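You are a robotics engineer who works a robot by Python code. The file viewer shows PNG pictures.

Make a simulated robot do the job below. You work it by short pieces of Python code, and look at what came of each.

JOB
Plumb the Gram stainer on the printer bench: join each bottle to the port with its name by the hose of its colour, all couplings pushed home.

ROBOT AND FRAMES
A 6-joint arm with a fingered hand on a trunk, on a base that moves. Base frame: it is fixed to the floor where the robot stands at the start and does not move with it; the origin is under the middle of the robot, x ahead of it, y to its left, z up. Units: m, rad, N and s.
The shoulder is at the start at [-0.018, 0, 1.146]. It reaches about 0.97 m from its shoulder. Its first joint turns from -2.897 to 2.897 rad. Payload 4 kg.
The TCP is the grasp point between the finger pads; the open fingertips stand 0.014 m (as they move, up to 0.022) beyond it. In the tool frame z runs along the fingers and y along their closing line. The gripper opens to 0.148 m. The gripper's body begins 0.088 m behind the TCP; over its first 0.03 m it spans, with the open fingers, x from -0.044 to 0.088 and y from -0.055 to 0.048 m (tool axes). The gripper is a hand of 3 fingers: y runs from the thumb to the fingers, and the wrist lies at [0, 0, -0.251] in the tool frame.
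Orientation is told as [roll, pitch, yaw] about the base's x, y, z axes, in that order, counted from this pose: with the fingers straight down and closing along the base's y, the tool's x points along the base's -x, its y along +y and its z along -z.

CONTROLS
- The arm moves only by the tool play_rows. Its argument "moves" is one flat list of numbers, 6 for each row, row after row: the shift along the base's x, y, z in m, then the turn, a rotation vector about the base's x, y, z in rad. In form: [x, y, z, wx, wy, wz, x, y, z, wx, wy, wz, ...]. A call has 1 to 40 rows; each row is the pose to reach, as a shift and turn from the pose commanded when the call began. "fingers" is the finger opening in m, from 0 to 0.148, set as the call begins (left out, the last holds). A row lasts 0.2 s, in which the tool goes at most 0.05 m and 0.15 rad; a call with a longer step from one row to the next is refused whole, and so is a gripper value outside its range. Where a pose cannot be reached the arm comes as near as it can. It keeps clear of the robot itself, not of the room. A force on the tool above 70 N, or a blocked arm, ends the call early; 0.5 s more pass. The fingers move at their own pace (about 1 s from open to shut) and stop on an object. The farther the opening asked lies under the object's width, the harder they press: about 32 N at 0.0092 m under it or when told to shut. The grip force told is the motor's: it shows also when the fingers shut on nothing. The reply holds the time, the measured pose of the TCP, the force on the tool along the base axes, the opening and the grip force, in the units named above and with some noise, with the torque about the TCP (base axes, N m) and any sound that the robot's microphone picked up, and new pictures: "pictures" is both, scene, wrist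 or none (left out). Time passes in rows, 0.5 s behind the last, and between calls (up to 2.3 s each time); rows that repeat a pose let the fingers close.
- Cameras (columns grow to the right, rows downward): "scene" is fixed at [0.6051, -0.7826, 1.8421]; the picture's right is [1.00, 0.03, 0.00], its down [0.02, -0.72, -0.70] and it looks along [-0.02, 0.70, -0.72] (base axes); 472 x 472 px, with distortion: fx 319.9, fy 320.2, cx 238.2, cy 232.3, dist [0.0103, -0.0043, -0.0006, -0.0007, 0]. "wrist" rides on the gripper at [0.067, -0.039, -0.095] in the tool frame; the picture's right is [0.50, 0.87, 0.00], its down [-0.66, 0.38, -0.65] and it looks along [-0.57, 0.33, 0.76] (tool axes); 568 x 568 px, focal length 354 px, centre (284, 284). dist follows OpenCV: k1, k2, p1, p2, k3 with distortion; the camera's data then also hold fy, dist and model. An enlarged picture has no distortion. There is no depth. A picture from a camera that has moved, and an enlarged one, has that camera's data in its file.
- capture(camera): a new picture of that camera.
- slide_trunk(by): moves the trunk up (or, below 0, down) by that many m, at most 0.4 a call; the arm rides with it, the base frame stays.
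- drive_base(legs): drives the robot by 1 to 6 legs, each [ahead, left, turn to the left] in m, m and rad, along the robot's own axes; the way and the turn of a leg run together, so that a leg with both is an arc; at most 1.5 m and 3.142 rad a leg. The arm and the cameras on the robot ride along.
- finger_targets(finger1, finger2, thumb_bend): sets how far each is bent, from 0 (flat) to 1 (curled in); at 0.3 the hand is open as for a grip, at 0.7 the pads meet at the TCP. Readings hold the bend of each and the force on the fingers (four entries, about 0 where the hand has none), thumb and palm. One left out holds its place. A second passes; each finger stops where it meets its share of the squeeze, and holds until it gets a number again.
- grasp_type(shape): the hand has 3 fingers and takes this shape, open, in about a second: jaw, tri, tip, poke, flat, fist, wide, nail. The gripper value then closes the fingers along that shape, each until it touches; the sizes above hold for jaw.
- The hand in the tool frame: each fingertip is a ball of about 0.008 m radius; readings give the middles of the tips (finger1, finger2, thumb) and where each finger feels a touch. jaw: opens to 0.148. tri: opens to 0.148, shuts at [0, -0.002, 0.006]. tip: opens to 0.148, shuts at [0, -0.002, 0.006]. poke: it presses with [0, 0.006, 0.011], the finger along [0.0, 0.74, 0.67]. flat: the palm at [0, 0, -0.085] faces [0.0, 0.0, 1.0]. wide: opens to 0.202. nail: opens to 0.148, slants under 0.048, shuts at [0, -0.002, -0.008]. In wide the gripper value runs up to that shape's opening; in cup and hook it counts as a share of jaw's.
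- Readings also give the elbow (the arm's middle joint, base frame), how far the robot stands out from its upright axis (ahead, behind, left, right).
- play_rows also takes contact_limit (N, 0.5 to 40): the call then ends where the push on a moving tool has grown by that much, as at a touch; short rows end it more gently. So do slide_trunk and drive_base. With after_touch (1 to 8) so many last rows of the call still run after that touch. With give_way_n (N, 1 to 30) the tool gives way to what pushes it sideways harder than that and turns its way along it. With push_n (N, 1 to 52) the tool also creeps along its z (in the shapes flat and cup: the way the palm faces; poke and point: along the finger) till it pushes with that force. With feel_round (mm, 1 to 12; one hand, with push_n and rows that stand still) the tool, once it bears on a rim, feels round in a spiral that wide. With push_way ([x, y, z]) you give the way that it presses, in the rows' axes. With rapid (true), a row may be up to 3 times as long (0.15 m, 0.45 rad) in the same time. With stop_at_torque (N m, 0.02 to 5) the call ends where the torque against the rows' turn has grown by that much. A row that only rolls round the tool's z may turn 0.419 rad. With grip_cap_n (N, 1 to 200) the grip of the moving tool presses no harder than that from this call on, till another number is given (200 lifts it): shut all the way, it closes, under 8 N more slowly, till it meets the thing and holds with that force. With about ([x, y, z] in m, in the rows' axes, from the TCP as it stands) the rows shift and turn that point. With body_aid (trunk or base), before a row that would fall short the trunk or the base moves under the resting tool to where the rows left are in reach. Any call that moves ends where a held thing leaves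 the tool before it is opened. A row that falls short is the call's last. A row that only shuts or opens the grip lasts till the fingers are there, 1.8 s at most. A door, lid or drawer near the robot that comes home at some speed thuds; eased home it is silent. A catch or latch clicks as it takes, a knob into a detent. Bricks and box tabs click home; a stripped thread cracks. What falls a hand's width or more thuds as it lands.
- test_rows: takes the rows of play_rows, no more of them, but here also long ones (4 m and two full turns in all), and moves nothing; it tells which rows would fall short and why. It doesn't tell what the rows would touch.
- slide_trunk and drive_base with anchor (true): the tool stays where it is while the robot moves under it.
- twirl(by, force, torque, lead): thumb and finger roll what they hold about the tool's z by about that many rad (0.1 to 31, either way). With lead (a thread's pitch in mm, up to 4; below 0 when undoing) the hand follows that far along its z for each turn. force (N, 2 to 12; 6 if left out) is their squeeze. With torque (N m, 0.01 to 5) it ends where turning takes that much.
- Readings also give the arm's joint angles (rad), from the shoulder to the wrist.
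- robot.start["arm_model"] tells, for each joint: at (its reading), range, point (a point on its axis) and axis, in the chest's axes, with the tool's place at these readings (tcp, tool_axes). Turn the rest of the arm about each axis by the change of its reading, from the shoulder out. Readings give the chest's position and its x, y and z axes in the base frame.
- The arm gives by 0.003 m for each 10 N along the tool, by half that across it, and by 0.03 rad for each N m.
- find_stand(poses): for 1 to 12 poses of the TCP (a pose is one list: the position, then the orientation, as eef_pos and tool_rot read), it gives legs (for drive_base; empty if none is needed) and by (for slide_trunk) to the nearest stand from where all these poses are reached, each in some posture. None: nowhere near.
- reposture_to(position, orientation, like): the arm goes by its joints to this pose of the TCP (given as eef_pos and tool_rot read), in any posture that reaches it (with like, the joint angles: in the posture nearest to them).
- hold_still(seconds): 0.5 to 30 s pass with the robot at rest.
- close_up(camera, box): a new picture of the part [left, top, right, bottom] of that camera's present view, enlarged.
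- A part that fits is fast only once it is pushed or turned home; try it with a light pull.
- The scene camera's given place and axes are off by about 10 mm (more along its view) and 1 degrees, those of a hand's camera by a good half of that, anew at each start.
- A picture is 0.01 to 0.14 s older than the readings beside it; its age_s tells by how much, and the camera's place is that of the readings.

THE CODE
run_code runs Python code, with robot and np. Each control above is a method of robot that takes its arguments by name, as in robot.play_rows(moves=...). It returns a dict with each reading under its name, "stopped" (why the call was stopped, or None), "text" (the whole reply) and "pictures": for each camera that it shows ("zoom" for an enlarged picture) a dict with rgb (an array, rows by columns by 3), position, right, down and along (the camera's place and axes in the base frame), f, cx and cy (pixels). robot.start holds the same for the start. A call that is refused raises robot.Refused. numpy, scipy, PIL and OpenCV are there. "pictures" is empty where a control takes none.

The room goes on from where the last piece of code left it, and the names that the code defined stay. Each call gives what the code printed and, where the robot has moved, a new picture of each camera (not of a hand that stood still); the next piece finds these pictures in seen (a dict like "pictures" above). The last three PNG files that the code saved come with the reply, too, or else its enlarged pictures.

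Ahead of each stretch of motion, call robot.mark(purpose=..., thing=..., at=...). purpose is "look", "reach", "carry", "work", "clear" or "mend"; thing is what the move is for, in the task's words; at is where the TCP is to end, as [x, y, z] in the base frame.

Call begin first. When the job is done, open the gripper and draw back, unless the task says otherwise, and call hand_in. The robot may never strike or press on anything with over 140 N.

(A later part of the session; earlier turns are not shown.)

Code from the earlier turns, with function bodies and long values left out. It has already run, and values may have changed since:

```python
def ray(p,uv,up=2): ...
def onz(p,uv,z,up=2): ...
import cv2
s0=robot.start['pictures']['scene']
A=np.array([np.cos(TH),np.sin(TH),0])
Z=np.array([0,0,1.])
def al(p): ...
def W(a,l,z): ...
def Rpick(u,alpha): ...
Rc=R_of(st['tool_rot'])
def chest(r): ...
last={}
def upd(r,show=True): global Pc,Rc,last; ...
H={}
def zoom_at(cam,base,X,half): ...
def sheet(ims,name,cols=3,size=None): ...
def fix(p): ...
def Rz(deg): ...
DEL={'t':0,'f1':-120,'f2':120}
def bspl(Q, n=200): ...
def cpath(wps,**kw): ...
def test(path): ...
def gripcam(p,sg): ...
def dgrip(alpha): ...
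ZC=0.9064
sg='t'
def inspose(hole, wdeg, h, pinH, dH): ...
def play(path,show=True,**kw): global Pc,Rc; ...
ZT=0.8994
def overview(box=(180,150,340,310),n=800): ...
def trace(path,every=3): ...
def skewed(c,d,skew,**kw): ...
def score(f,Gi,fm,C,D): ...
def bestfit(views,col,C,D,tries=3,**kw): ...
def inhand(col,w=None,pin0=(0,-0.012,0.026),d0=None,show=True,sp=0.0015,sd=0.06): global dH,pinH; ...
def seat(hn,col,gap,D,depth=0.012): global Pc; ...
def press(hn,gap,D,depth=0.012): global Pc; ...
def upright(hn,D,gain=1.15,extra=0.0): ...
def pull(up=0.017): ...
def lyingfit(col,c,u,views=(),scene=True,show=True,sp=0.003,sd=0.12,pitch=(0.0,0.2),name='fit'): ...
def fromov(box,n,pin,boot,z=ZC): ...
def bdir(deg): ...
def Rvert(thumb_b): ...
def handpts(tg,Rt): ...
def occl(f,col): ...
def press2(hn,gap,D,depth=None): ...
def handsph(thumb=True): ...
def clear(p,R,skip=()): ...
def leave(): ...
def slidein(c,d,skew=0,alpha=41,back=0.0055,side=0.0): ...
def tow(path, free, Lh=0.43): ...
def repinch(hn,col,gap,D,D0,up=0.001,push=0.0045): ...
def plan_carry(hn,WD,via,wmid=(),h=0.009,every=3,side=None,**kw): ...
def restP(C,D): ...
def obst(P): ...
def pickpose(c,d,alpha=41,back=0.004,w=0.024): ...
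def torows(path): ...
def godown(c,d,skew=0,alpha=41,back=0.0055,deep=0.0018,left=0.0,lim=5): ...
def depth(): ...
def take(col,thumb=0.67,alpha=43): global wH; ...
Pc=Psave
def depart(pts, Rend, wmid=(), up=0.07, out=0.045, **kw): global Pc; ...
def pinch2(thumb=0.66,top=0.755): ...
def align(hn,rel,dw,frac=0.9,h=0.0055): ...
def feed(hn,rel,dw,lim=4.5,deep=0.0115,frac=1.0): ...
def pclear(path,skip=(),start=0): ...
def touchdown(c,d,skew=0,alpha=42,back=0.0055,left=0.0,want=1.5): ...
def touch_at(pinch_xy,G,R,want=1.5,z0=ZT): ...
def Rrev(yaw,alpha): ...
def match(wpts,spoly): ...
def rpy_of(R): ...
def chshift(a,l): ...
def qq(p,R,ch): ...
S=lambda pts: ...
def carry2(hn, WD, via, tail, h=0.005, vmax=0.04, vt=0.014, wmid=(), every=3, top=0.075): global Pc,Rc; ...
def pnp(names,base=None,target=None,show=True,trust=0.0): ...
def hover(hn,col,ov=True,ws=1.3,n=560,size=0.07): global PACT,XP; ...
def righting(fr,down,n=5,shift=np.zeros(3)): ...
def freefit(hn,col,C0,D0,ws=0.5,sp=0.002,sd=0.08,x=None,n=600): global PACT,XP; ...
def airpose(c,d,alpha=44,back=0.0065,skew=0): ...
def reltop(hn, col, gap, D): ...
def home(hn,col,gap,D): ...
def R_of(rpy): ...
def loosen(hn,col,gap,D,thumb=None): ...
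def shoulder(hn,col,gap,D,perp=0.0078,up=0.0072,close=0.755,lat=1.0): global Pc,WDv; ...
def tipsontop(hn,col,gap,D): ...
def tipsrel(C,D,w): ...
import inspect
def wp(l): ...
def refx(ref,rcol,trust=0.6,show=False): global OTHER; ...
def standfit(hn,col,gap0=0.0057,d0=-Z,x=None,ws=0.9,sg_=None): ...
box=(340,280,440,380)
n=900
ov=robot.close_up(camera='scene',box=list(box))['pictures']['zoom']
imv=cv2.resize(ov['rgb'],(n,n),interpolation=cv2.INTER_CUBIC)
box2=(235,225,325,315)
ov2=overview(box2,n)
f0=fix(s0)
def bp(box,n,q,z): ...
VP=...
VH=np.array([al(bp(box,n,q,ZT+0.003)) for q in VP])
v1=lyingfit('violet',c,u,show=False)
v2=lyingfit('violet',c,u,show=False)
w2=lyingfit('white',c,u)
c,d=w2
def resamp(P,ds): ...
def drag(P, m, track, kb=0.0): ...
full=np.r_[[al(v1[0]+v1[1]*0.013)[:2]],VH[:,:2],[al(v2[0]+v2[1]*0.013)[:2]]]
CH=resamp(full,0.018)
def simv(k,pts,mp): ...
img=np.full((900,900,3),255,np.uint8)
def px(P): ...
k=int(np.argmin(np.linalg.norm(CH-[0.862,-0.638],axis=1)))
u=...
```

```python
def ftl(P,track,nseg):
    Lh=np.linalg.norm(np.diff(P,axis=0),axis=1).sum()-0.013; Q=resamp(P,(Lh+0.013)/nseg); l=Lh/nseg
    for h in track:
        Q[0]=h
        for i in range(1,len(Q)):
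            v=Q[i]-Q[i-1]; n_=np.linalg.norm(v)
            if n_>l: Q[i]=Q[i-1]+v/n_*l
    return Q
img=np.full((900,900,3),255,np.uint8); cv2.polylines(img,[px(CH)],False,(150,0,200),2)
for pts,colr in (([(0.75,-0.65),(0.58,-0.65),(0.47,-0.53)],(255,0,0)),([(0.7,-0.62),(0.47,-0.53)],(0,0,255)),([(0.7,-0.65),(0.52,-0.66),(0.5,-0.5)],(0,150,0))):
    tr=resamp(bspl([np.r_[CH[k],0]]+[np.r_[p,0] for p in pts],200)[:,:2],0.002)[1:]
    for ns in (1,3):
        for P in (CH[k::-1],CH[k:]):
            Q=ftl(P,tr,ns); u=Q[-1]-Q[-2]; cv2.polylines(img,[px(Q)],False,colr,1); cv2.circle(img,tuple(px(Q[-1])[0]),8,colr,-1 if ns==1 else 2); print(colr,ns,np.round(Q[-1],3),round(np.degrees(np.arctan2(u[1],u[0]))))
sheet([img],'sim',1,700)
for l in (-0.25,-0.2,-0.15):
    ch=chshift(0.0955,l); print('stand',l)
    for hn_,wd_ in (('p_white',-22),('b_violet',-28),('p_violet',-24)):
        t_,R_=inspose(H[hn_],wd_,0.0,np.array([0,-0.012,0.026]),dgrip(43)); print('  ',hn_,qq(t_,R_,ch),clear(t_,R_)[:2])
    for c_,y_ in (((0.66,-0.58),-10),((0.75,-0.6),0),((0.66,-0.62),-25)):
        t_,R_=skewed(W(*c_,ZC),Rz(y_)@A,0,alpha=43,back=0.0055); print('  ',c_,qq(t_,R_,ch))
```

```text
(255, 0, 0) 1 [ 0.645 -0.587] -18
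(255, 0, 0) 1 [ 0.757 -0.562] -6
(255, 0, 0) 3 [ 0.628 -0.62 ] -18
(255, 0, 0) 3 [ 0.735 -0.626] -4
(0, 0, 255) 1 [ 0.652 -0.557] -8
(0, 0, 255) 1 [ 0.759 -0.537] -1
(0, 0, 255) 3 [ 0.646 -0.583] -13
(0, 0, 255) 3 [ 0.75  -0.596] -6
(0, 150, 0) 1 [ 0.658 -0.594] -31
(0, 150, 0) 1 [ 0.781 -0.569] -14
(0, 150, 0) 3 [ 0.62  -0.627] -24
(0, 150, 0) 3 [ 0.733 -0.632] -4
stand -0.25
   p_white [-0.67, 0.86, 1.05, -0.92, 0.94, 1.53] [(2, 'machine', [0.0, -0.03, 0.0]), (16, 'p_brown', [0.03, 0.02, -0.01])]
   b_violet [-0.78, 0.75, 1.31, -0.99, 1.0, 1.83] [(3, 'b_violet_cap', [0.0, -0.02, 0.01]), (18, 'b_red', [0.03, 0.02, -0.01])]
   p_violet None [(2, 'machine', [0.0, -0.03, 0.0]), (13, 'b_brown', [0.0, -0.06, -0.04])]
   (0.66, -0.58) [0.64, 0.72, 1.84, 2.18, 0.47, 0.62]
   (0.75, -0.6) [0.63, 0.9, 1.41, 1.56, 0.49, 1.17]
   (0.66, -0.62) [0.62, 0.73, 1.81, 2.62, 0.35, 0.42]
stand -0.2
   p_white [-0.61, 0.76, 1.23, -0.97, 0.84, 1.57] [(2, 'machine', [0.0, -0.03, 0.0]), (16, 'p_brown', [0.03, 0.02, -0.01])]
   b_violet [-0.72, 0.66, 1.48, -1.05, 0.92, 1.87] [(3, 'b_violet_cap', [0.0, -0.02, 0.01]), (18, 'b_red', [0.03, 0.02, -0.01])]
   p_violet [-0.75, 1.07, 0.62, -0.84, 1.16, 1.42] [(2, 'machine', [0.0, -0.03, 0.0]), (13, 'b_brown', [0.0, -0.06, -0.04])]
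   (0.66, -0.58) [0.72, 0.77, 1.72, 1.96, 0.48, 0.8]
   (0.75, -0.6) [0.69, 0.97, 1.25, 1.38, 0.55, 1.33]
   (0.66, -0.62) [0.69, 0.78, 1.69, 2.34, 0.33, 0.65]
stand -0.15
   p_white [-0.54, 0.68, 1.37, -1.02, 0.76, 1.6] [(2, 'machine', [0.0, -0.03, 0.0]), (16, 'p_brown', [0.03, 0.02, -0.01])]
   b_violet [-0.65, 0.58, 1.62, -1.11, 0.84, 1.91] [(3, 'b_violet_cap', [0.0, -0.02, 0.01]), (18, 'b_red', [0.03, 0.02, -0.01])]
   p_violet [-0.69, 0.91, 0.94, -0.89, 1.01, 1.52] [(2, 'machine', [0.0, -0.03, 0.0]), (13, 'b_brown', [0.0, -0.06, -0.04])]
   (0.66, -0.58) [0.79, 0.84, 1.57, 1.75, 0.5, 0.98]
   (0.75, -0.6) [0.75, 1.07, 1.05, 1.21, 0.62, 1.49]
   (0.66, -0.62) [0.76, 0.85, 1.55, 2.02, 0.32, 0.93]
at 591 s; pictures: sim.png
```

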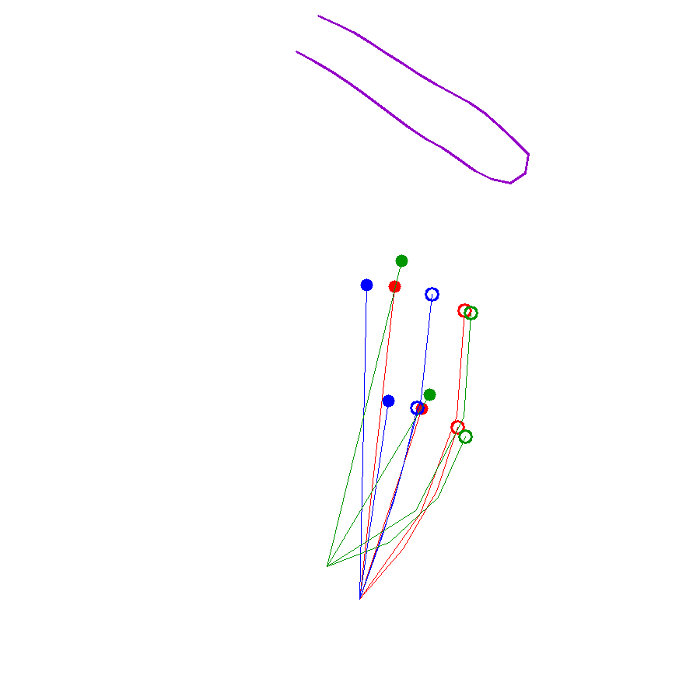

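```python
print(sg,DEL, Pc, al(Pc))
TB=np.array([0,0.0,0.0056])
def pokepose(a,l,h,yaw,alpha):
    R=Rpick(Rz(yaw)@A,alpha); return W(a,l,ZT+0.008+h)-R@TB,R
print([np.round(al(bp(box2,n,q,ZT+0.005)),3) for q in ((362,640),(366,600),(372,560),(376,500))])
for yaw in (-30,0,20):
  for alpha in (50,60):
    t_,R_=pokepose(0.642,-0.340,0,yaw,alpha); print(yaw,alpha,qq(t_,R_,chest(last)),clear(t_,R_,skip=('table',)))
for yaw in (-10,0,15):
    t_,R_=pokepose(0.889,-0.642,0,yaw,50); print('v',yaw,qq(t_,R_,chest(last)))
    t_,R_=pokepose(0.47,-0.62,0,yaw,65); print('e',yaw,qq(t_,R_,chest(last)))
print(np.round(last['joint angles'],2))
sheet([img],'sim',1,200)
```

```text
t {'t': 0, 'f1': -120, 'f2': 120} [0.6686 0.1286 1.0409] [ 0.6767 -0.0749  1.0409]
[array([ 0.62 , -0.338,  0.904]), array([ 0.627, -0.323,  0.904]), array([ 0.635, -0.308,  0.904]), array([ 0.645, -0.283,  0.904])]
-30 50 [-0.51, 0.66, 1.9, -1.49, 0.63, -0.8] [(0, 'base', [-0.04, 0.02, -0.02]), (14, 'plate', [-0.03, 0.02, -0.01]), (35, 'b_yellow_cap', [-0.05, 0.03, -0.03])]
-30 60 [-0.45, 0.63, 1.83, -1.11, 0.53, -1.21] [(-1, 'base', [-0.04, 0.02, -0.02]), (14, 'plate', [-0.03, 0.02, -0.01]), (33, 'b_yellow_cap', [-0.06, 0.03, -0.04])]
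0 50 [-0.36, 0.58, 2.1, -2.42, 0.4, -0.43] [(19, 'base', [-0.03, 0.02, -0.0]), (32, 'plate', [-0.02, 0.01, 0.0]), (61, 'b_yellow_cap', [-0.03, 0.02, -0.0])]
0 60 [-0.34, 0.56, 1.98, -1.62, 0.2, -1.24] [(20, 'base', [-0.03, 0.02, -0.0]), (32, 'plate', [-0.02, 0.01, 0.0]), (61, 'b_yellow_cap', [-0.03, 0.02, -0.01])]
20 50 [-0.23, 0.56, 2.12, 2.97, 0.35, 0.06] [(28, 'base', [-0.02, 0.01, 0.01]), (36, 'plate', [0.0, -0.05, -0.03]), (62, 'b_yellow_cap', [0.0, -0.06, -0.04])]
20 60 [-0.24, 0.55, 2.0, 2.43, 0.05, 0.6] [(29, 'base', [-0.02, 0.01, 0.01]), (31, 'plate', [0.0, -0.06, -0.04]), (56, 'b_yellow_cap', [0.0, -0.06, -0.04])]
v -10 [0.19, 1.01, 1.07, 0.09, 0.25, 3.06]
e -10 [0.37, 0.33, 2.49, 2.63, 0.25, 0.34]
v 0 [0.23, 1.03, 1.05, 0.55, 0.32, 2.45]
e 0 [0.43, 0.34, 2.47, 2.24, 0.28, 0.5]
v 15 [0.29, 1.08, 0.93, 0.78, 0.54, 2.02]
e 15 [0.51, 0.36, 2.43, 1.77, 0.35, 0.66]
[-0.83  0.88  0.    1.02 -0.85  1.09  1.64]
at 591 s; pictures: sim.png
```

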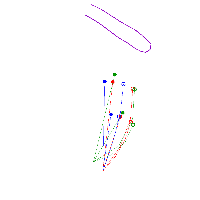

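```python
ch=chest(last)
for name,(a_,l_),opts in (('w0',(0.640,-0.345),((-10,55),(-15,55),(-15,62))),('w1',(0.55,-0.345),((-10,58),(-20,62))),('v0',(0.889,-0.642),((-25,50),(-35,50),(-35,55),(-45,50))),('vm',(0.68,-0.63),((-35,55),(-45,60))),('v1',(0.47,-0.62),((-35,65),(-45,65),(-45,72)))):
    for yaw,alpha in opts:
        t_,R_=pokepose(a_,l_,0,yaw,alpha); print(name,yaw,alpha,qq(t_,R_,ch),clear(t_,R_,skip=('table',))[:1])
print([j['range'] for j in robot.start['arm_model']['joints']] if isinstance(robot.start['arm_model'],dict) and 'joints' in robot.start['arm_model'] else robot.start['arm_model'])
sheet([img],'sim',1,200)
```

```text
w0 -10 55 [-0.39, 0.58, 2.02, -1.83, 0.36, -0.84] [(18, 'base', [-0.03, 0.02, -0.01])]
w0 -15 55 [-0.42, 0.59, 1.99, -1.68, 0.41, -0.89] [(15, 'base', [-0.03, 0.02, -0.01])]
w0 -15 62 [-0.38, 0.59, 1.92, -1.2, 0.35, -1.4] [(14, 'base', [-0.03, 0.02, -0.01])]
w1 -10 58 [-0.47, 0.47, 2.26, -1.96, 0.4, -0.62] [(83, 'base', [0.0, -0.04, -0.01])]
w1 -20 62 [-0.49, 0.48, 2.18, -1.48, 0.4, -0.92] [(85, 'base', [0.0, -0.04, -0.01])]
v0 -25 50 [0.12, 1.03, 1.02, -0.57, 0.36, -2.35] [(239, 'machine', [0.0, 0.0, -0.25])]
v0 -35 50 [0.08, 1.07, 0.94, -0.71, 0.5, -2.07] [(215, 'machine', [0.0, 0.0, -0.25])]
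v0 -35 55 [0.1, 1.11, 0.81, -0.49, 0.62, -2.29] [(225, 'step', [0.0, 0.0, -0.25])]
v0 -45 50 [0.05, 1.14, 0.79, -0.74, 0.69, -1.92] [(191, 'step', [0.0, 0.0, -0.25])]
vm -35 55 [0.11, 0.62, 1.9, -1.69, 0.27, -1.02] [(251, 'plate', [0.0, 0.0, -0.25])]
vm -45 60 [0.09, 0.64, 1.79, -1.06, 0.36, -1.49] [(243, 'plate', [0.0, 0.0, -0.25])]
v1 -35 65 [0.22, 0.33, 2.48, -2.48, 0.23, -0.28] [(304, 'base', [-0.06, 0.03, -0.04])]
v1 -45 65 [0.17, 0.34, 2.45, -2.04, 0.26, -0.51] [(297, 'base', [-0.06, 0.03, -0.04])]
v1 -45 72 [0.22, 0.34, 2.37, -1.21, 0.15, -1.39] [(298, 'base', [-0.06, 0.03, -0.04])]
{'at': [1.19852, -0.24696, 0.0, 1.89839, 0.10367, 1.45054, -2.78031], 'range': [[-2.86234, 2.86234], [-1.46608, 2.05949], [0.0, 0.0], [0.03491, 2.56563], [-2.86234, 2.86234], [-2.00713, 2.00713], [-3.00197, 3.00197]], 'point': [[0.03, 0.0, -0.1675], [0.03, 0.0, 0.0], [0.02, 0.0256, 0.1089], [0.0101, 0.0509, 0.3723], [0.0513, -0.0546, 0.4013], [0.1365, -0.2728, 0.3824], [0.1442, -0.2728, 0.3129]], 'axis': [[0.0, 0.0, -1.0], [0.9315, 0.3637, 0.0], [0.0, 0.0, 0.0], [0.9315, 0.3637, 0.0], [0.3625, -0.9285, -0.0804], [0.9296, 0.354, 0.1031], [0.1102, 0.0, -0.9939]], 'slides': [False, False, False, False, False, False, False], 'tcp': [0.1641, -0.2728, 0.1333], 'tool_axes': [[-0.9939, -0.0005, -0.1102], [-0.0005, 1.0, -0.0001], [0.1102, 0.0, -0.9939]]}
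at 591 s; pictures: sim.png
```

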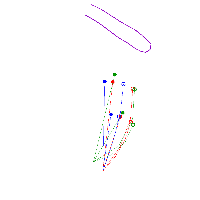

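```python
tg,Rt=pokepose(0.632,-0.348,0.055,-15,55)
path=depart([W(0.55,-0.15,1.16),W(0.53,-0.34,1.10),tg+Z*0.03-A*0.02,tg],Rt,vmax=0.045)
trace(path,2); test(path); pclear(path,start=2)
sheet([img],'sim',1,200)
```

```text
0 [ 0.668 -0.071  1.051] wr [ 0.52 -0.    1.24] [-0.85  0.86  1.02 -0.85  1.12  1.64] 
2 [ 0.636 -0.056  1.111] wr [0.49 0.01 1.3 ] [-0.91  0.78  1.   -0.82  1.23  1.61] 
4 [ 0.633 -0.055  1.118] wr [0.48 0.01 1.31] [-0.92  0.74  1.07 -0.86  1.18  1.45] 
6 [ 0.627 -0.057  1.126] wr [ 0.46 -0.    1.31] [-0.93  0.69  1.17 -0.9   1.12  1.24] 
8 [ 0.62  -0.061  1.133] wr [ 0.45 -0.02  1.31] [-0.94  0.62  1.27 -0.95  1.06  1.03] 
10 [ 0.611 -0.069  1.14 ] wr [ 0.44 -0.03  1.32] [-0.94  0.56  1.38 -1.    1.    0.83] 
12 [ 0.6   -0.081  1.146] wr [ 0.42 -0.06  1.32] [-0.94  0.49  1.5  -1.04  0.94  0.62] 
14 [ 0.587 -0.099  1.15 ] wr [ 0.41 -0.08  1.32] [-0.93  0.4   1.62 -1.09  0.88  0.41] 
16 [ 0.573 -0.122  1.153] wr [ 0.39 -0.11  1.32] [-0.92  0.32  1.75 -1.13  0.81  0.2 ] 
18 [ 0.56  -0.152  1.151] wr [ 0.38 -0.15  1.32] [-0.89  0.23  1.88 -1.18  0.75 -0.02] 
20 [ 0.548 -0.193  1.144] wr [ 0.37 -0.19  1.32] [-0.84  0.15  2.02 -1.23  0.68 -0.25] 
22 [ 0.539 -0.252  1.128] wr [ 0.36 -0.25  1.31] [-0.75  0.07  2.16 -1.29  0.61 -0.49] 
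24 [ 0.541 -0.313  1.098] wr [ 0.37 -0.29  1.28] [-0.62  0.05  2.25 -1.34  0.53 -0.75] 
26 [ 0.571 -0.344  1.046] wr [ 0.42 -0.31  1.24] [-0.5   0.19  2.21 -1.4   0.46 -0.99] 
28 [ 0.62  -0.347  0.98 ] wr [ 0.48 -0.31  1.18] [-0.43  0.41  2.05 -1.43  0.42 -1.15] 
29 [ 0.629 -0.347  0.967] wr [ 0.49 -0.31  1.17] [-0.42  0.46  2.02 -1.43  0.41 -1.16] 
30 rows: every row is in reach
least room [((37, 'plate', [-0.03, 0.02, -0.01]), 29), ((44, 'plate', [-0.03, 0.02, -0.0]), 28), ((64, 'plate', [-0.02, 0.01, 0.01]), 27)]
at 591 s; pictures: scene, wrist, sim.png
```

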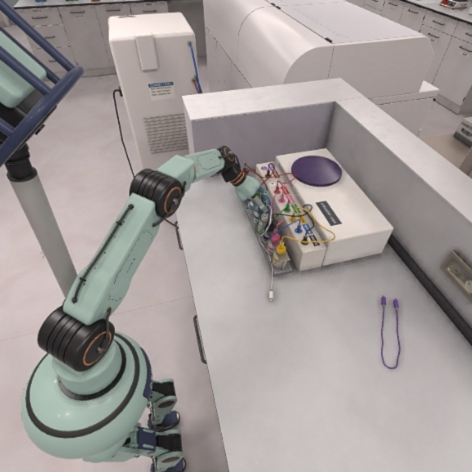

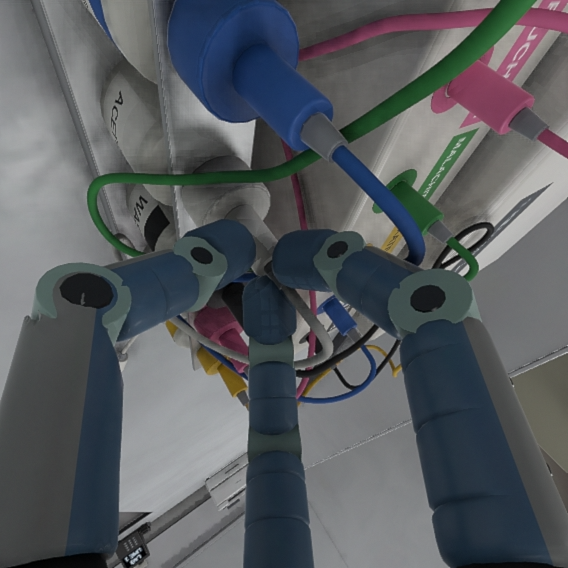

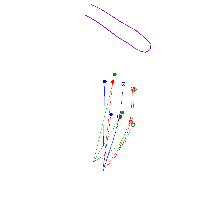

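```python
robot.mark(purpose='clear',thing='white coupling in the white bottle',at=[float(v) for v in path[2][0]])
r=play(path[:3],fingers=0.024,show=False) if False else None
robot.mark(purpose='reach',thing='white hose, to nudge its free end clear of the rack',at=[float(v) for v in tg])
r=play(path,fingers=0.024)
r=upd(robot.grasp_type(shape='poke')); print(r['fingertips'],r['text'][:900])
sheet([overview((200,170,320,320)[:2]+(350,320),800),cv2.resize(robot.capture(camera='wrist')['pictures']['wrist']['rgb'],(800,800))],'ov',2,800)
```

```text
t 597.2 stop None pos [ 0.7021 -0.1461  0.9638] al [ 0.6275 -0.3472  0.9638] rpy [-0.61, 0.006, 1.607] F [0.0, -0.3, 0.0] w 0.0251 gf 0.1
t 598.8 stop None pos [ 0.7024 -0.144   0.9657] al [ 0.6284 -0.3453  0.9657] rpy [-0.611, 0.003, 1.607] F [-0.1, 0.6, -1.1] w 0.0 gf 0.1
[[0.015, 0.0093, -0.0307], [-0.0141, 0.0069, -0.0304], [0.0, 0.0052, 0.0052]] clock: 598.8
eef_pos: [0.7024, -0.144, 0.9657]
tool_rot: [-0.611, 0.003, 1.607]
force: [-0.1, 0.6, -1.1]
torque: [0.01, -0.01, -0.01]
width: 0.0
gripper_force: 0.1
shape: poke
bend: [0.78, 0.78, 0.92]
finger forces: [0.1, 0.0, 0.0, 0.1, 0.1, 0.0]
fingertips: [[0.015, 0.0093, -0.0307], [-0.0141, 0.0069, -0.0304], [0.0, 0.0052, 0.0052]]
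joint angles: [-0.428, 0.461, 0.0, 2.018, -1.436, 0.419, -1.15]
elbow: [0.4057, -0.3009, 1.4412]
trunk travel left (down, up): [-0.293, 0.024]
robot x, y, heading: [0.2369, -0.4425, 0.3]
stands out: [0.545, 0.262, 0.351, 0.26]
chest position: [0.1938, -0.4545, 1.1487]
chest axes: [[0.9497, 0.2935, -0.1092], [-0.2952, 0.9554, 0.0], [0.1043, 0.0322, 0.994]]
at 599 s; pictures: scene, wrist, ov.png
```

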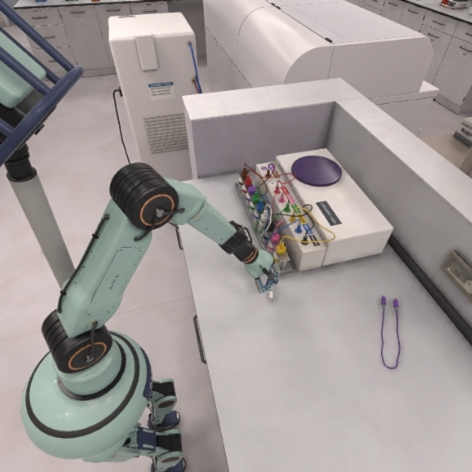

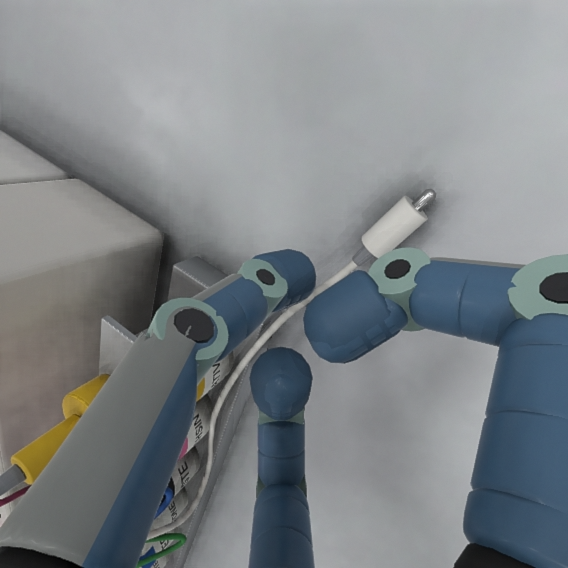

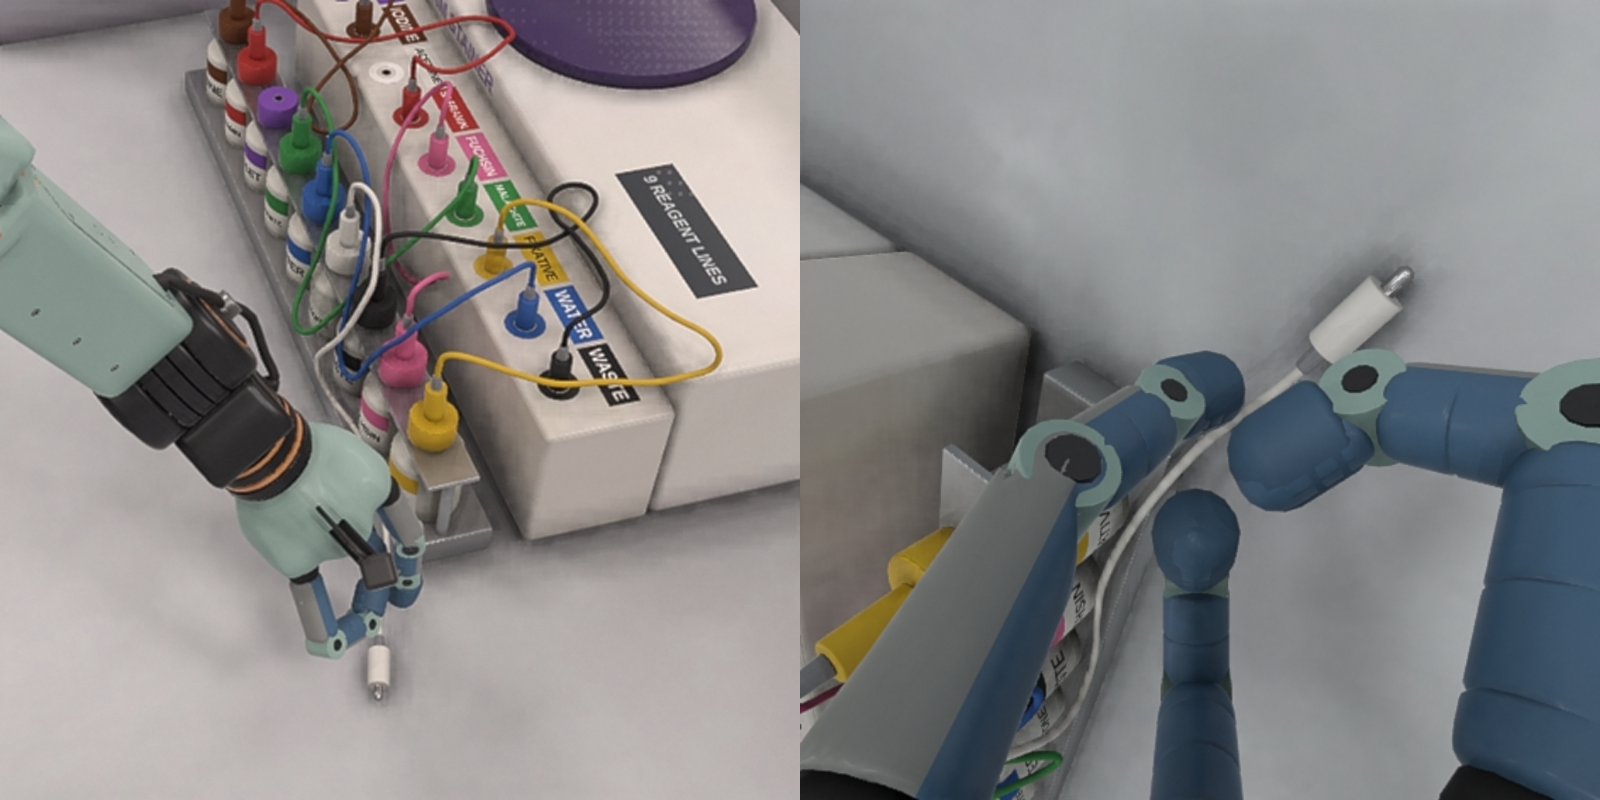

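```python
w=robot.capture(camera='wrist')['pictures']['wrist']; gw=gripcam(w,sg)
n1=np.array([0.5,-0.866,0]); r1=np.array([0.866,0.5,0])
def onpl(uv,off):
    r0,rd=ray(gw,uv,1); t=(off-n1@r0)/(n1@rd); p=r0+t*rd; return round(float(p@r1),4),round(float(p[2]),4)
for nm,uv,off in (('distal disc',(398,268),0.007),('middle disc',(553,287),0.009),('top1',(405,248),0.006),('top2',(550,255),0.008),('mid link top',(470,262),0.0),('tip',(335,330),0.0),('dist top',(350,275),0)):
    print(nm,onpl(uv,off))
sz=zoom_at('scene',fix(s0),np.array(last['eef_pos'])+Z*0.02,50)
sheet([sz['rgb']],'fit',1,800)
```

```text
distal disc (0.039, -0.0225)
middle disc (0.0638, -0.0456)
top1 (0.0426, -0.0147)
top2 (0.0676, -0.0369)
mid link top (0.0558, -0.0228)
tip (0.017, -0.0291)
dist top (0.0245, -0.0095)
at 599 s; pictures: fit.png
```

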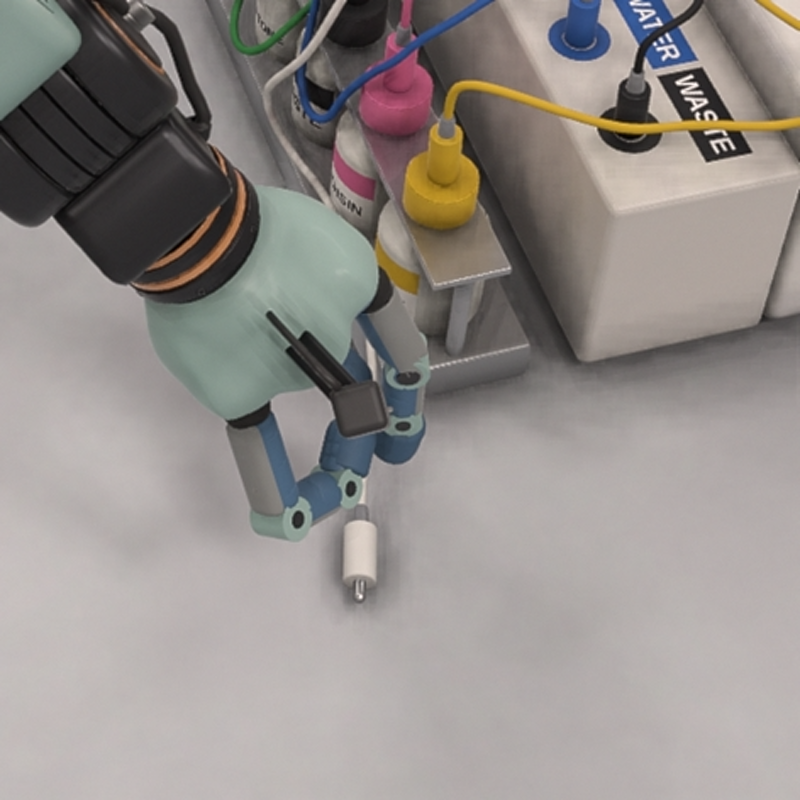

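```python
TB=np.array([0,0.0052,0.0052])
def ppath(wps,**kw):
    return cpath([pokepose(*w_) for w_ in wps],**kw)
def seq(segs):
    global Pc,Rc
    P0,R0=Pc.copy(),Rc.copy(); out=[]
    for wps,kw in segs:
        pa=ppath(wps,**kw); out+=pa; Pc,Rc=pa[-1][0].copy(),pa[-1][1].copy()
    Pc,Rc=P0,R0; return out
path=seq([([(0.645,-0.334,0.04,-15,66),(0.645,-0.334,0.012,-15,67),(0.644,-0.334,0.002,-15,67)],dict(vmax=0.02)),
          ([(0.60,-0.336,0.002,-17,67),(0.556,-0.340,0.002,-20,67)],dict(vmax=0.014)),
          ([(0.566,-0.338,0.012,-20,67),(0.572,-0.345,0.05,-22,65)],dict(vmax=0.02))])
trace(path,1); test(path)
print([round(al(p+R@TB)[2]-ZT-0.008,4) for p,R in path])
robot.mark(purpose='work',thing='draw the free end of the white hose clear of the rack',at=[float(v) for v in path[-1][0]])
r=play(path); print(r['finger forces'])
box2=(215,225,325,335); sheet([overview(box2,900)],'ov',1,900)
```

```text
0 [ 0.634 -0.344  0.963] wr [ 0.51 -0.31  1.18] [-0.41  0.48  1.96 -1.22  0.4  -1.38] 
1 [ 0.644 -0.337  0.952] wr [ 0.54 -0.31  1.18] [-0.38  0.53  1.85 -0.83  0.42 -1.78] 
2 [ 0.648 -0.335  0.936] wr [ 0.55 -0.31  1.17] [-0.37  0.57  1.81 -0.72  0.42 -1.88] 
3 [ 0.647 -0.335  0.922] wr [ 0.55 -0.31  1.15] [-0.37  0.6   1.81 -0.75  0.4  -1.86] 
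4 [ 0.647 -0.335  0.916] wr [ 0.55 -0.31  1.15] [-0.37  0.61  1.81 -0.77  0.39 -1.84] 
5 [ 0.64  -0.335  0.916] wr [ 0.55 -0.31  1.15] [-0.38  0.6   1.83 -0.79  0.39 -1.8 ] 
6 [ 0.627 -0.336  0.916] wr [ 0.53 -0.31  1.15] [-0.39  0.58  1.88 -0.84  0.38 -1.73] 
7 [ 0.614 -0.337  0.916] wr [ 0.52 -0.31  1.15] [-0.4   0.56  1.92 -0.89  0.38 -1.66] 
8 [ 0.601 -0.337  0.916] wr [ 0.51 -0.31  1.15] [-0.41  0.54  1.96 -0.94  0.37 -1.58] 
9 [ 0.587 -0.338  0.916] wr [ 0.49 -0.31  1.15] [-0.42  0.52  2.   -0.99  0.37 -1.51] 
10 [ 0.574 -0.34   0.916] wr [ 0.48 -0.31  1.15] [-0.43  0.5   2.04 -1.04  0.37 -1.43] 
11 [ 0.563 -0.341  0.916] wr [ 0.47 -0.31  1.15] [-0.44  0.49  2.08 -1.08  0.37 -1.37] 
12 [ 0.559 -0.341  0.916] wr [ 0.47 -0.31  1.15] [-0.45  0.48  2.09 -1.09  0.37 -1.34] 
13 [ 0.564 -0.341  0.924] wr [ 0.47 -0.31  1.15] [-0.45  0.47  2.07 -1.04  0.38 -1.4 ] 
14 [ 0.57  -0.342  0.942] wr [ 0.48 -0.31  1.17] [-0.44  0.44  2.06 -0.98  0.42 -1.46] 
15 [ 0.573 -0.345  0.958] wr [ 0.48 -0.31  1.19] [-0.45  0.41  2.05 -0.94  0.44 -1.49] 
16 [ 0.574 -0.346  0.964] wr [ 0.48 -0.31  1.19] [-0.45  0.4   2.05 -0.93  0.46 -1.5 ] 
17 rows: every row is in reach
[np.float64(0.0484), np.float64(0.0375), np.float64(0.0219), np.float64(0.0078), np.float64(0.002), np.float64(0.002), np.float64(0.002), np.float64(0.002), np.float64(0.002), np.float64(0.002), np.float64(0.002), np.float64(0.002), np.float64(0.002), np.float64(0.0099), np.float64(0.0278), np.float64(0.0435), np.float64(0.05)]
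t 603.2 stop None pos [ 0.6502 -0.1615  0.9626] al [ 0.5734 -0.3465  0.9626] rpy [-0.435, 0.003, 1.488] F [0.8, 0.1, -0.9] w 0.0 gf 0.1
[0.0, 0.1, 0.0, 0.0, 0.1, 0.1]
at 603 s; pictures: scene, wrist, ov.png
```

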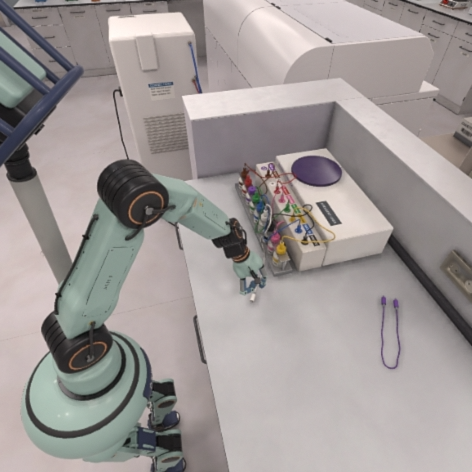

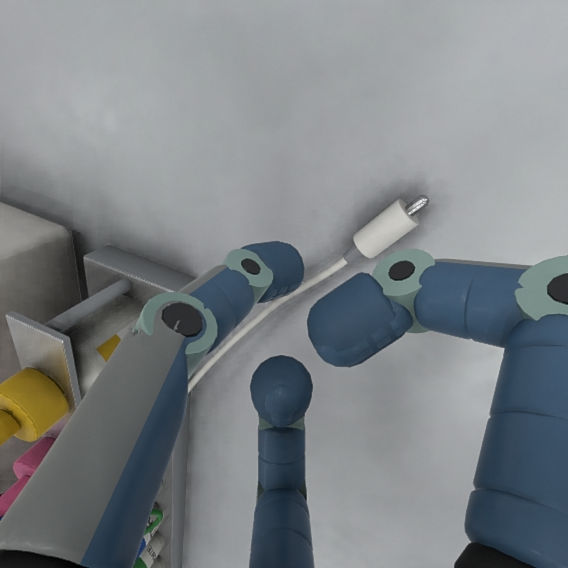

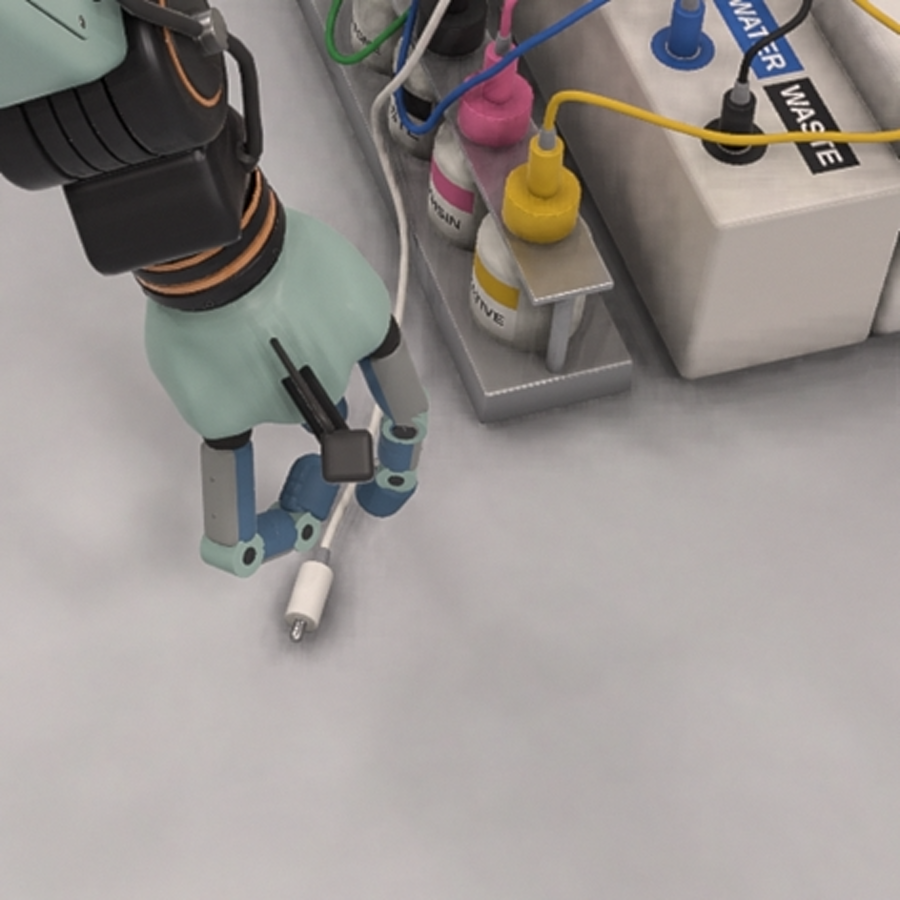

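```python
c,u=fromov(box2,900,(297,638),(324,550)); w_=robot.close_up(camera='wrist',box=[300,130,500,330])['pictures']['zoom']
w2=lyingfit('white',c,u,[w_]); c,d=w2
for sk in (0,12,20,25):
    tg,Rt=skewed(c,d,sk,alpha=43,back=0.0055); print(sk,np.round(al(tg-0.251*Rt[:,2]),2),clear(tg,Rt),qq(tg,Rt,chshift(0.0955,-0.17)))
```

```text
white c [ 0.6283 -0.1807  0.9076] al [ 0.5468 -0.3584  0.9076] yaw -104.9 pitch -1.9 scores [80.9, 80.8, 80.8] spread 0.0
0 [ 0.65 -0.19  1.09] [(-4, 'b_pink', [0.0, 0.0, -0.25]), (16, 'b_yellow', [-0.03, 0.0, -0.21]), (20, 'b_black', [0.0, 0.0, -0.25])] [0.04, 0.84, 1.53, -0.75, 1.28, -0.6]
12 [ 0.62 -0.18  1.09] [(21, 'b_pink', [0.0, 0.0, -0.25]), (29, 'base', [-0.05, 0.03, -0.06]), (29, 'b_black', [0.0, 0.0, -0.25])] [0.01, 0.77, 1.68, -0.9, 1.14, -0.6]
20 [ 0.59 -0.17  1.09] [(28, 'base', [-0.06, 0.03, -0.04]), (41, 'plate', [-0.05, 0.03, -0.06]), (42, 'b_pink', [0.0, 0.0, -0.25])] [0.0, 0.73, 1.78, -1.01, 1.06, -0.59]
25 [ 0.57 -0.17  1.09] [(27, 'base', [-0.06, 0.03, -0.04]), (42, 'plate', [-0.06, 0.03, -0.04]), (57, 'b_pink', [0.0, 0.0, -0.25])] [-0.0, 0.71, 1.84, -1.09, 1.0, -0.58]
at 603 s; pictures: fit.png
```

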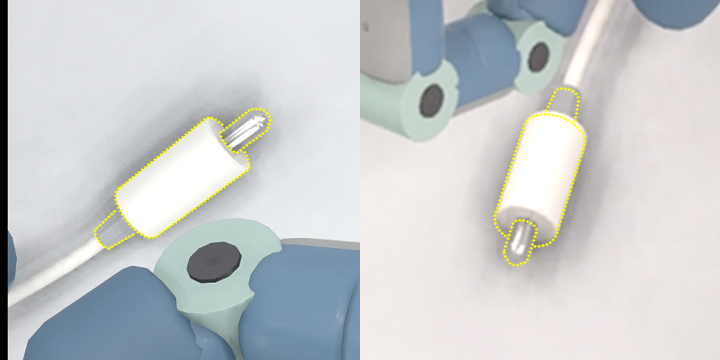

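```python
path=ppath([(0.62,-0.42,0.085,-28,62),(0.80,-0.60,0.085,-36,54),(0.889,-0.642,0.06,-35,52),(0.889,-0.642,0.008,-35,52)],vmax=0.04)
trace(path,2); test(path); print([round(al(p+R@TB)[2]-ZT-0.008,3) for p,R in path])
tg,Rt=pokepose(0.889,-0.642,-0.003,-35,52)
robot.mark(purpose='reach',thing='violet hose, inside its loop',at=[float(v) for v in tg])
r=play(path,show=False)
r=play([(Pc+(tg-Pc)*t,Rt) for t in (0.35,0.6,0.8,1)],contact_limit=2.0); print(r['finger forces'], 'h',al(np.array(r['eef_pos'])+R_of(r['tool_rot'])@TB)[2]-ZT-0.008)
sheet([overview((340,280,440,380),800)],'ov',1,800)
```

```text
0 [ 0.584 -0.361  0.971] wr [ 0.48 -0.32  1.2 ] [-0.41  0.39  2.04 -0.92  0.46 -1.52] 
2 [ 0.628 -0.42   0.99 ] wr [ 0.52 -0.37  1.21] [-0.28  0.4   1.96 -0.89  0.47 -1.63] 
4 [ 0.678 -0.476  0.998] wr [ 0.57 -0.41  1.21] [-0.17  0.45  1.83 -0.86  0.47 -1.73] 
6 [ 0.731 -0.531  0.999] wr [ 0.62 -0.46  1.21] [-0.07  0.55  1.66 -0.81  0.48 -1.84] 
8 [ 0.788 -0.582  0.997] wr [ 0.67 -0.5   1.2 ] [ 0.01  0.68  1.44 -0.74  0.5  -1.96] 
10 [ 0.85  -0.624  0.986] wr [ 0.73 -0.54  1.19] [ 0.07  0.86  1.13 -0.62  0.56 -2.14] 
12 [ 0.889 -0.642  0.936] wr [ 0.76 -0.55  1.13] [ 0.09  1.06  0.87 -0.57  0.58 -2.22] 
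13 [ 0.89  -0.643  0.923] wr [ 0.76 -0.55  1.12] [ 0.09  1.09  0.86 -0.58  0.57 -2.2 ] 
14 rows: every row is in reach
[np.float64(0.057), np.float64(0.067), np.float64(0.075), np.float64(0.08), np.float64(0.084), np.float64(0.085), np.float64(0.085), np.float64(0.084), np.float64(0.082), np.float64(0.078), np.float64(0.071), np.float64(0.051), np.float64(0.021), np.float64(0.008)]
OFF [ 0.0003 -0.     -0.0043]
t 607.7 stop stopped in row 4: the force on the tool changed by as much as was asked; the commanded pose now lies on the row's line, as far along as the tool got pos [ 1.0389 -0.3515  0.9125] al [ 0.8885 -0.643   0.9125] rpy [-0.664, 0.002, 1.253] F [-0.1, -0.5, 0.6] w 0.0 gf 0.0
[0.0, 0.1, 0.0, 0.0, 0.4, 0.0] h -0.002199773263300668
at 608 s; pictures: scene, wrist, ov.png
```

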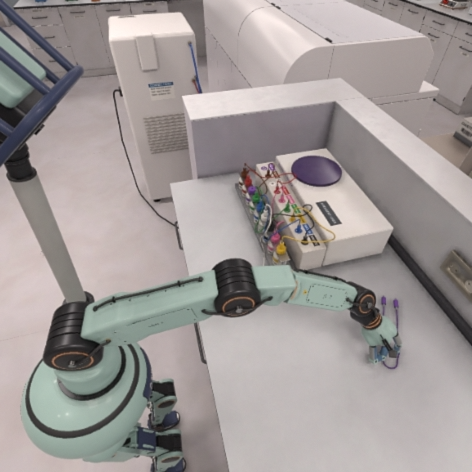

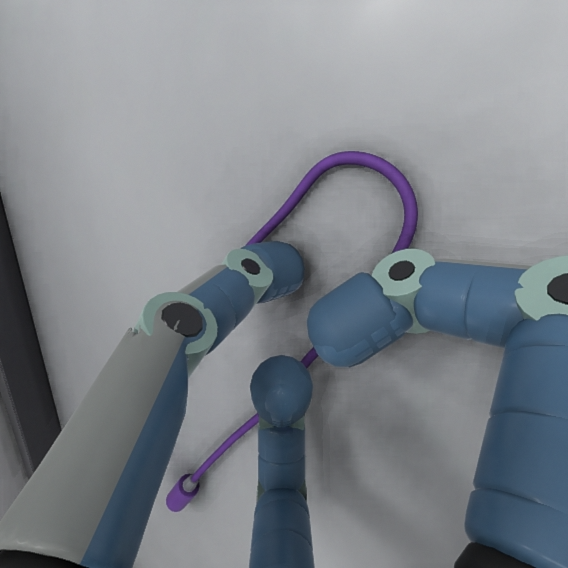

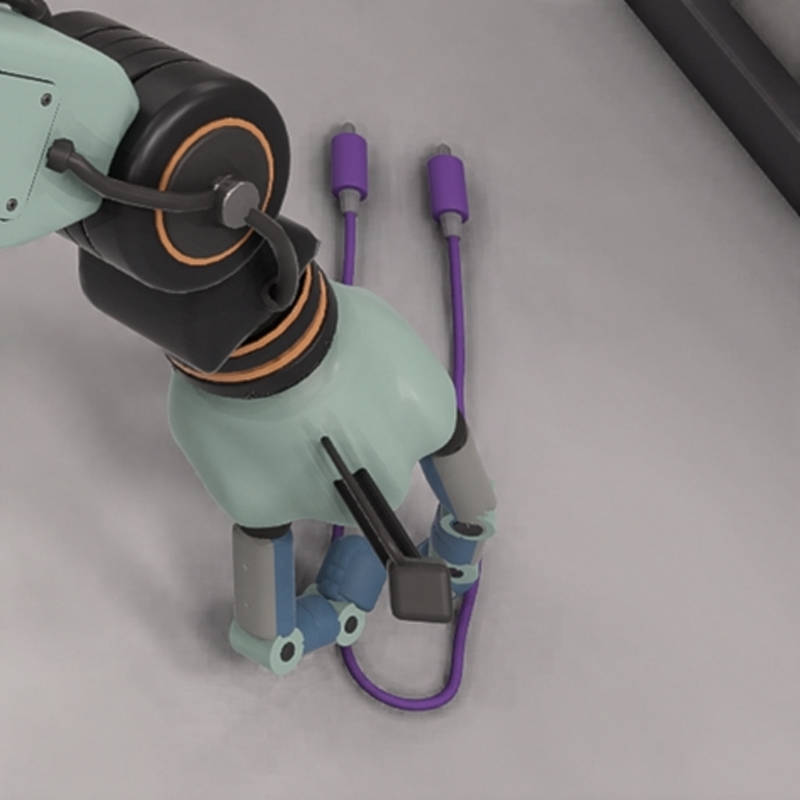

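```python
TB=np.array(last['fingertips'][2]); print(TB)
h0=al(Pc+Rc@TB)[2]-ZT-0.008; print(h0)
path=ppath([(0.80,-0.642,h0,-42,54),(0.66,-0.638,h0,-52,58),(0.53,-0.632,h0,-58,62)],vmax=0.018)
trace(path,4); test(path)
robot.mark(purpose='work',thing='draw the violet hose into reach',at=[float(v) for v in path[-1][0]])
r=play(path,push_n=1.5); print(r['finger forces'],r['text'][-400:])
box3=(230,280,400,450); sheet([overview(box3,900)],'ov',1,900)
```

```text
[ 0.0006 -0.0002  0.0058]
0.0006567692555254981
0 [ 0.88  -0.643  0.913] wr [ 0.76 -0.55  1.11] [ 0.09  1.07  0.92 -0.64  0.55 -2.13] 
4 [ 0.81  -0.64   0.913] wr [ 0.7  -0.54  1.12] [ 0.08  0.89  1.29 -0.86  0.47 -1.79] 
8 [ 0.741 -0.638  0.913] wr [ 0.64 -0.54  1.12] [ 0.08  0.76  1.57 -1.04  0.44 -1.51] 
12 [ 0.671 -0.635  0.913] wr [ 0.59 -0.53  1.12] [ 0.08  0.65  1.8  -1.17  0.42 -1.28] 
16 [ 0.602 -0.632  0.913] wr [ 0.53 -0.53  1.13] [ 0.09  0.54  2.01 -1.3   0.4  -1.07] 
20 [ 0.535 -0.629  0.913] wr [ 0.47 -0.53  1.13] [ 0.1   0.45  2.21 -1.43  0.38 -0.87] 
21 [ 0.529 -0.629  0.913] wr [ 0.47 -0.53  1.13] [ 0.1   0.45  2.22 -1.44  0.37 -0.86] 
22 rows: every row is in reach
t 612.5 stop None pos [ 0.694  -0.4445  0.915 ] al [ 0.5315 -0.6298  0.915 ] rpy [-0.49, -0.004, 0.864] F [-0.5, -0.3, -0.1] w 0.0 gf 0.0
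[0.0, 0.0, 0.1, 0.0, 0.1, 0.0]  [0.099, 0.442, 0.0, 2.224, -1.449, 0.37, -0.85]
elbow: [0.4461, -0.3979, 1.4448]
joints allow a turn about the tool's z of: [3.84, -2.094]
trunk travel left (down, up): [-0.293, 0.024]
robot x, y, heading: [0.2369, -0.4425, 0.3]
stands out: [0.468, 0.262, 0.351, 0.26]
chest position: [0.1938, -0.4545, 1.1487]
chest axes: [[0.9497, 0.2935, -0.1092], [-0.2952, 0.9554, 0.0], [0.1043, 0.0322, 0.994]]
at 613 s; pictures: scene, wrist, ov.png
```

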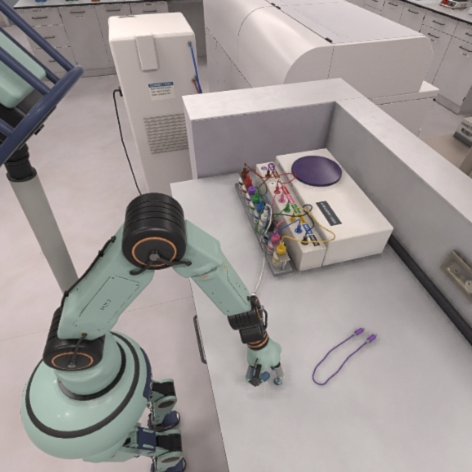

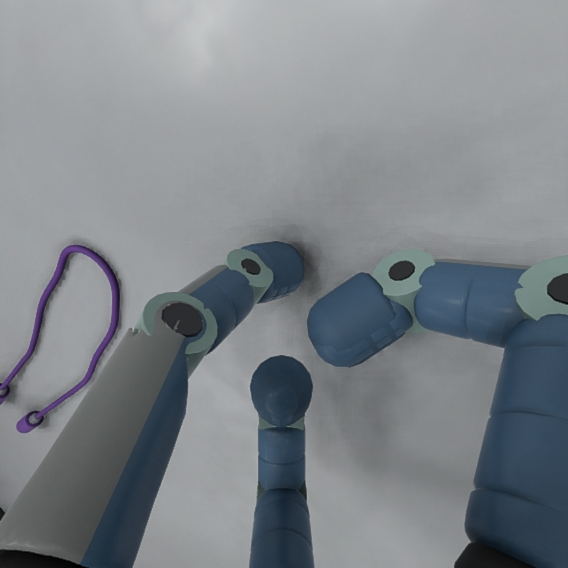

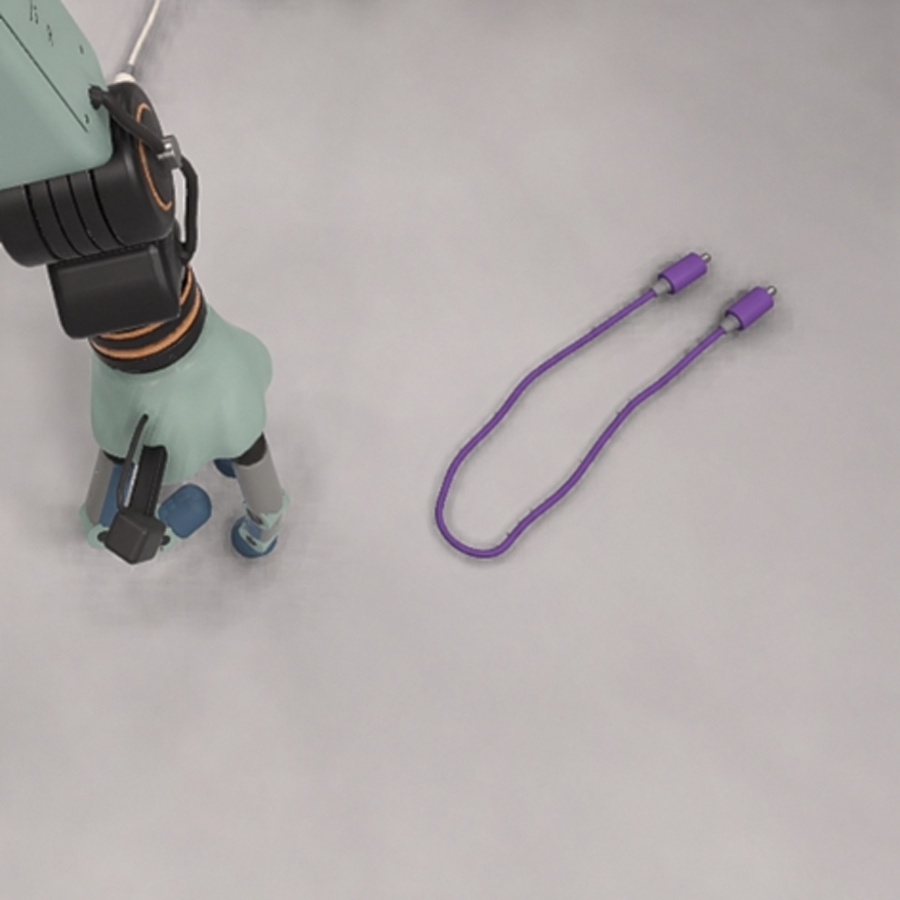

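```python
VP=[(652,293),(590,337),(525,383),(480,435),(448,478),(440,515),(455,545),(485,554),(515,537),(565,492),(630,407),(680,367),(722,330)]
VH=np.array([al(bp(box3,900,q,ZT+0.003)) for q in VP]); print(np.round(VH[:,:2],3))
c,u=fromov(box3,900,(710,256),(652,293)); v1=lyingfit('violet',c,u,show=False)
c,u=fromov(box3,900,(775,289),(722,330)); v2=lyingfit('violet',c,u)
for l in (-0.493,-0.3,-0.25,-0.19):
    for sk in (0,-20):
        t_,R_=skewed(v1[0],v1[1],sk,alpha=43,back=0.0055); print(l,sk,qq(t_,R_,chshift(0.0955,l)))
print(last['fingertips'],al(Pc+Rc@TB)[2]-ZT-0.008)
```

```text
[[ 0.809 -0.565]
 [ 0.761 -0.58 ]
 [ 0.713 -0.594]
 [ 0.676 -0.615]
 [ 0.649 -0.631]
 [ 0.637 -0.648]
 [ 0.638 -0.664]
 [ 0.651 -0.673]
 [ 0.67  -0.669]
 [ 0.706 -0.655]
 [ 0.763 -0.622]
 [ 0.802 -0.609]
 [ 0.836 -0.596]]
violet c [ 0.9583 -0.2886  0.9064] al [ 0.8301 -0.5591  0.9064] yaw 32.5 pitch -0.5 scores [52.5, 52.5, 52.5] spread 0.0
violet c [ 0.9921 -0.3091  0.9064] al [ 0.8563 -0.5887  0.9064] yaw 35.8 pitch -0.0 scores [52.3, 52.3, 52.3] spread 0.0
-0.493 0 [0.2, 0.85, 1.49, 1.79, 0.36, 1.02]
-0.493 -20 [0.1, 0.82, 1.56, 3.05, 0.17, 0.09]
-0.3 0 [0.5, 1.02, 1.14, 1.27, 0.61, 1.4]
-0.3 -20 [0.41, 0.93, 1.32, 1.65, 0.27, 1.3]
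-0.25 0 [0.56, 1.1, 0.96, 1.15, 0.69, 1.5]
-0.25 -20 [0.49, 0.99, 1.2, 1.41, 0.33, 1.5]
-0.19 0 [0.64, 1.26, 0.64, 1.0, 0.83, 1.67]
-0.19 -20 [0.56, 1.08, 1.01, 1.17, 0.42, 1.71]
[[0.016, 0.0097, -0.0316], [-0.0153, 0.0089, -0.032], [0.0006, -0.0002, 0.0058]] 0.002574234791285164
at 613 s; pictures: fit.png
```

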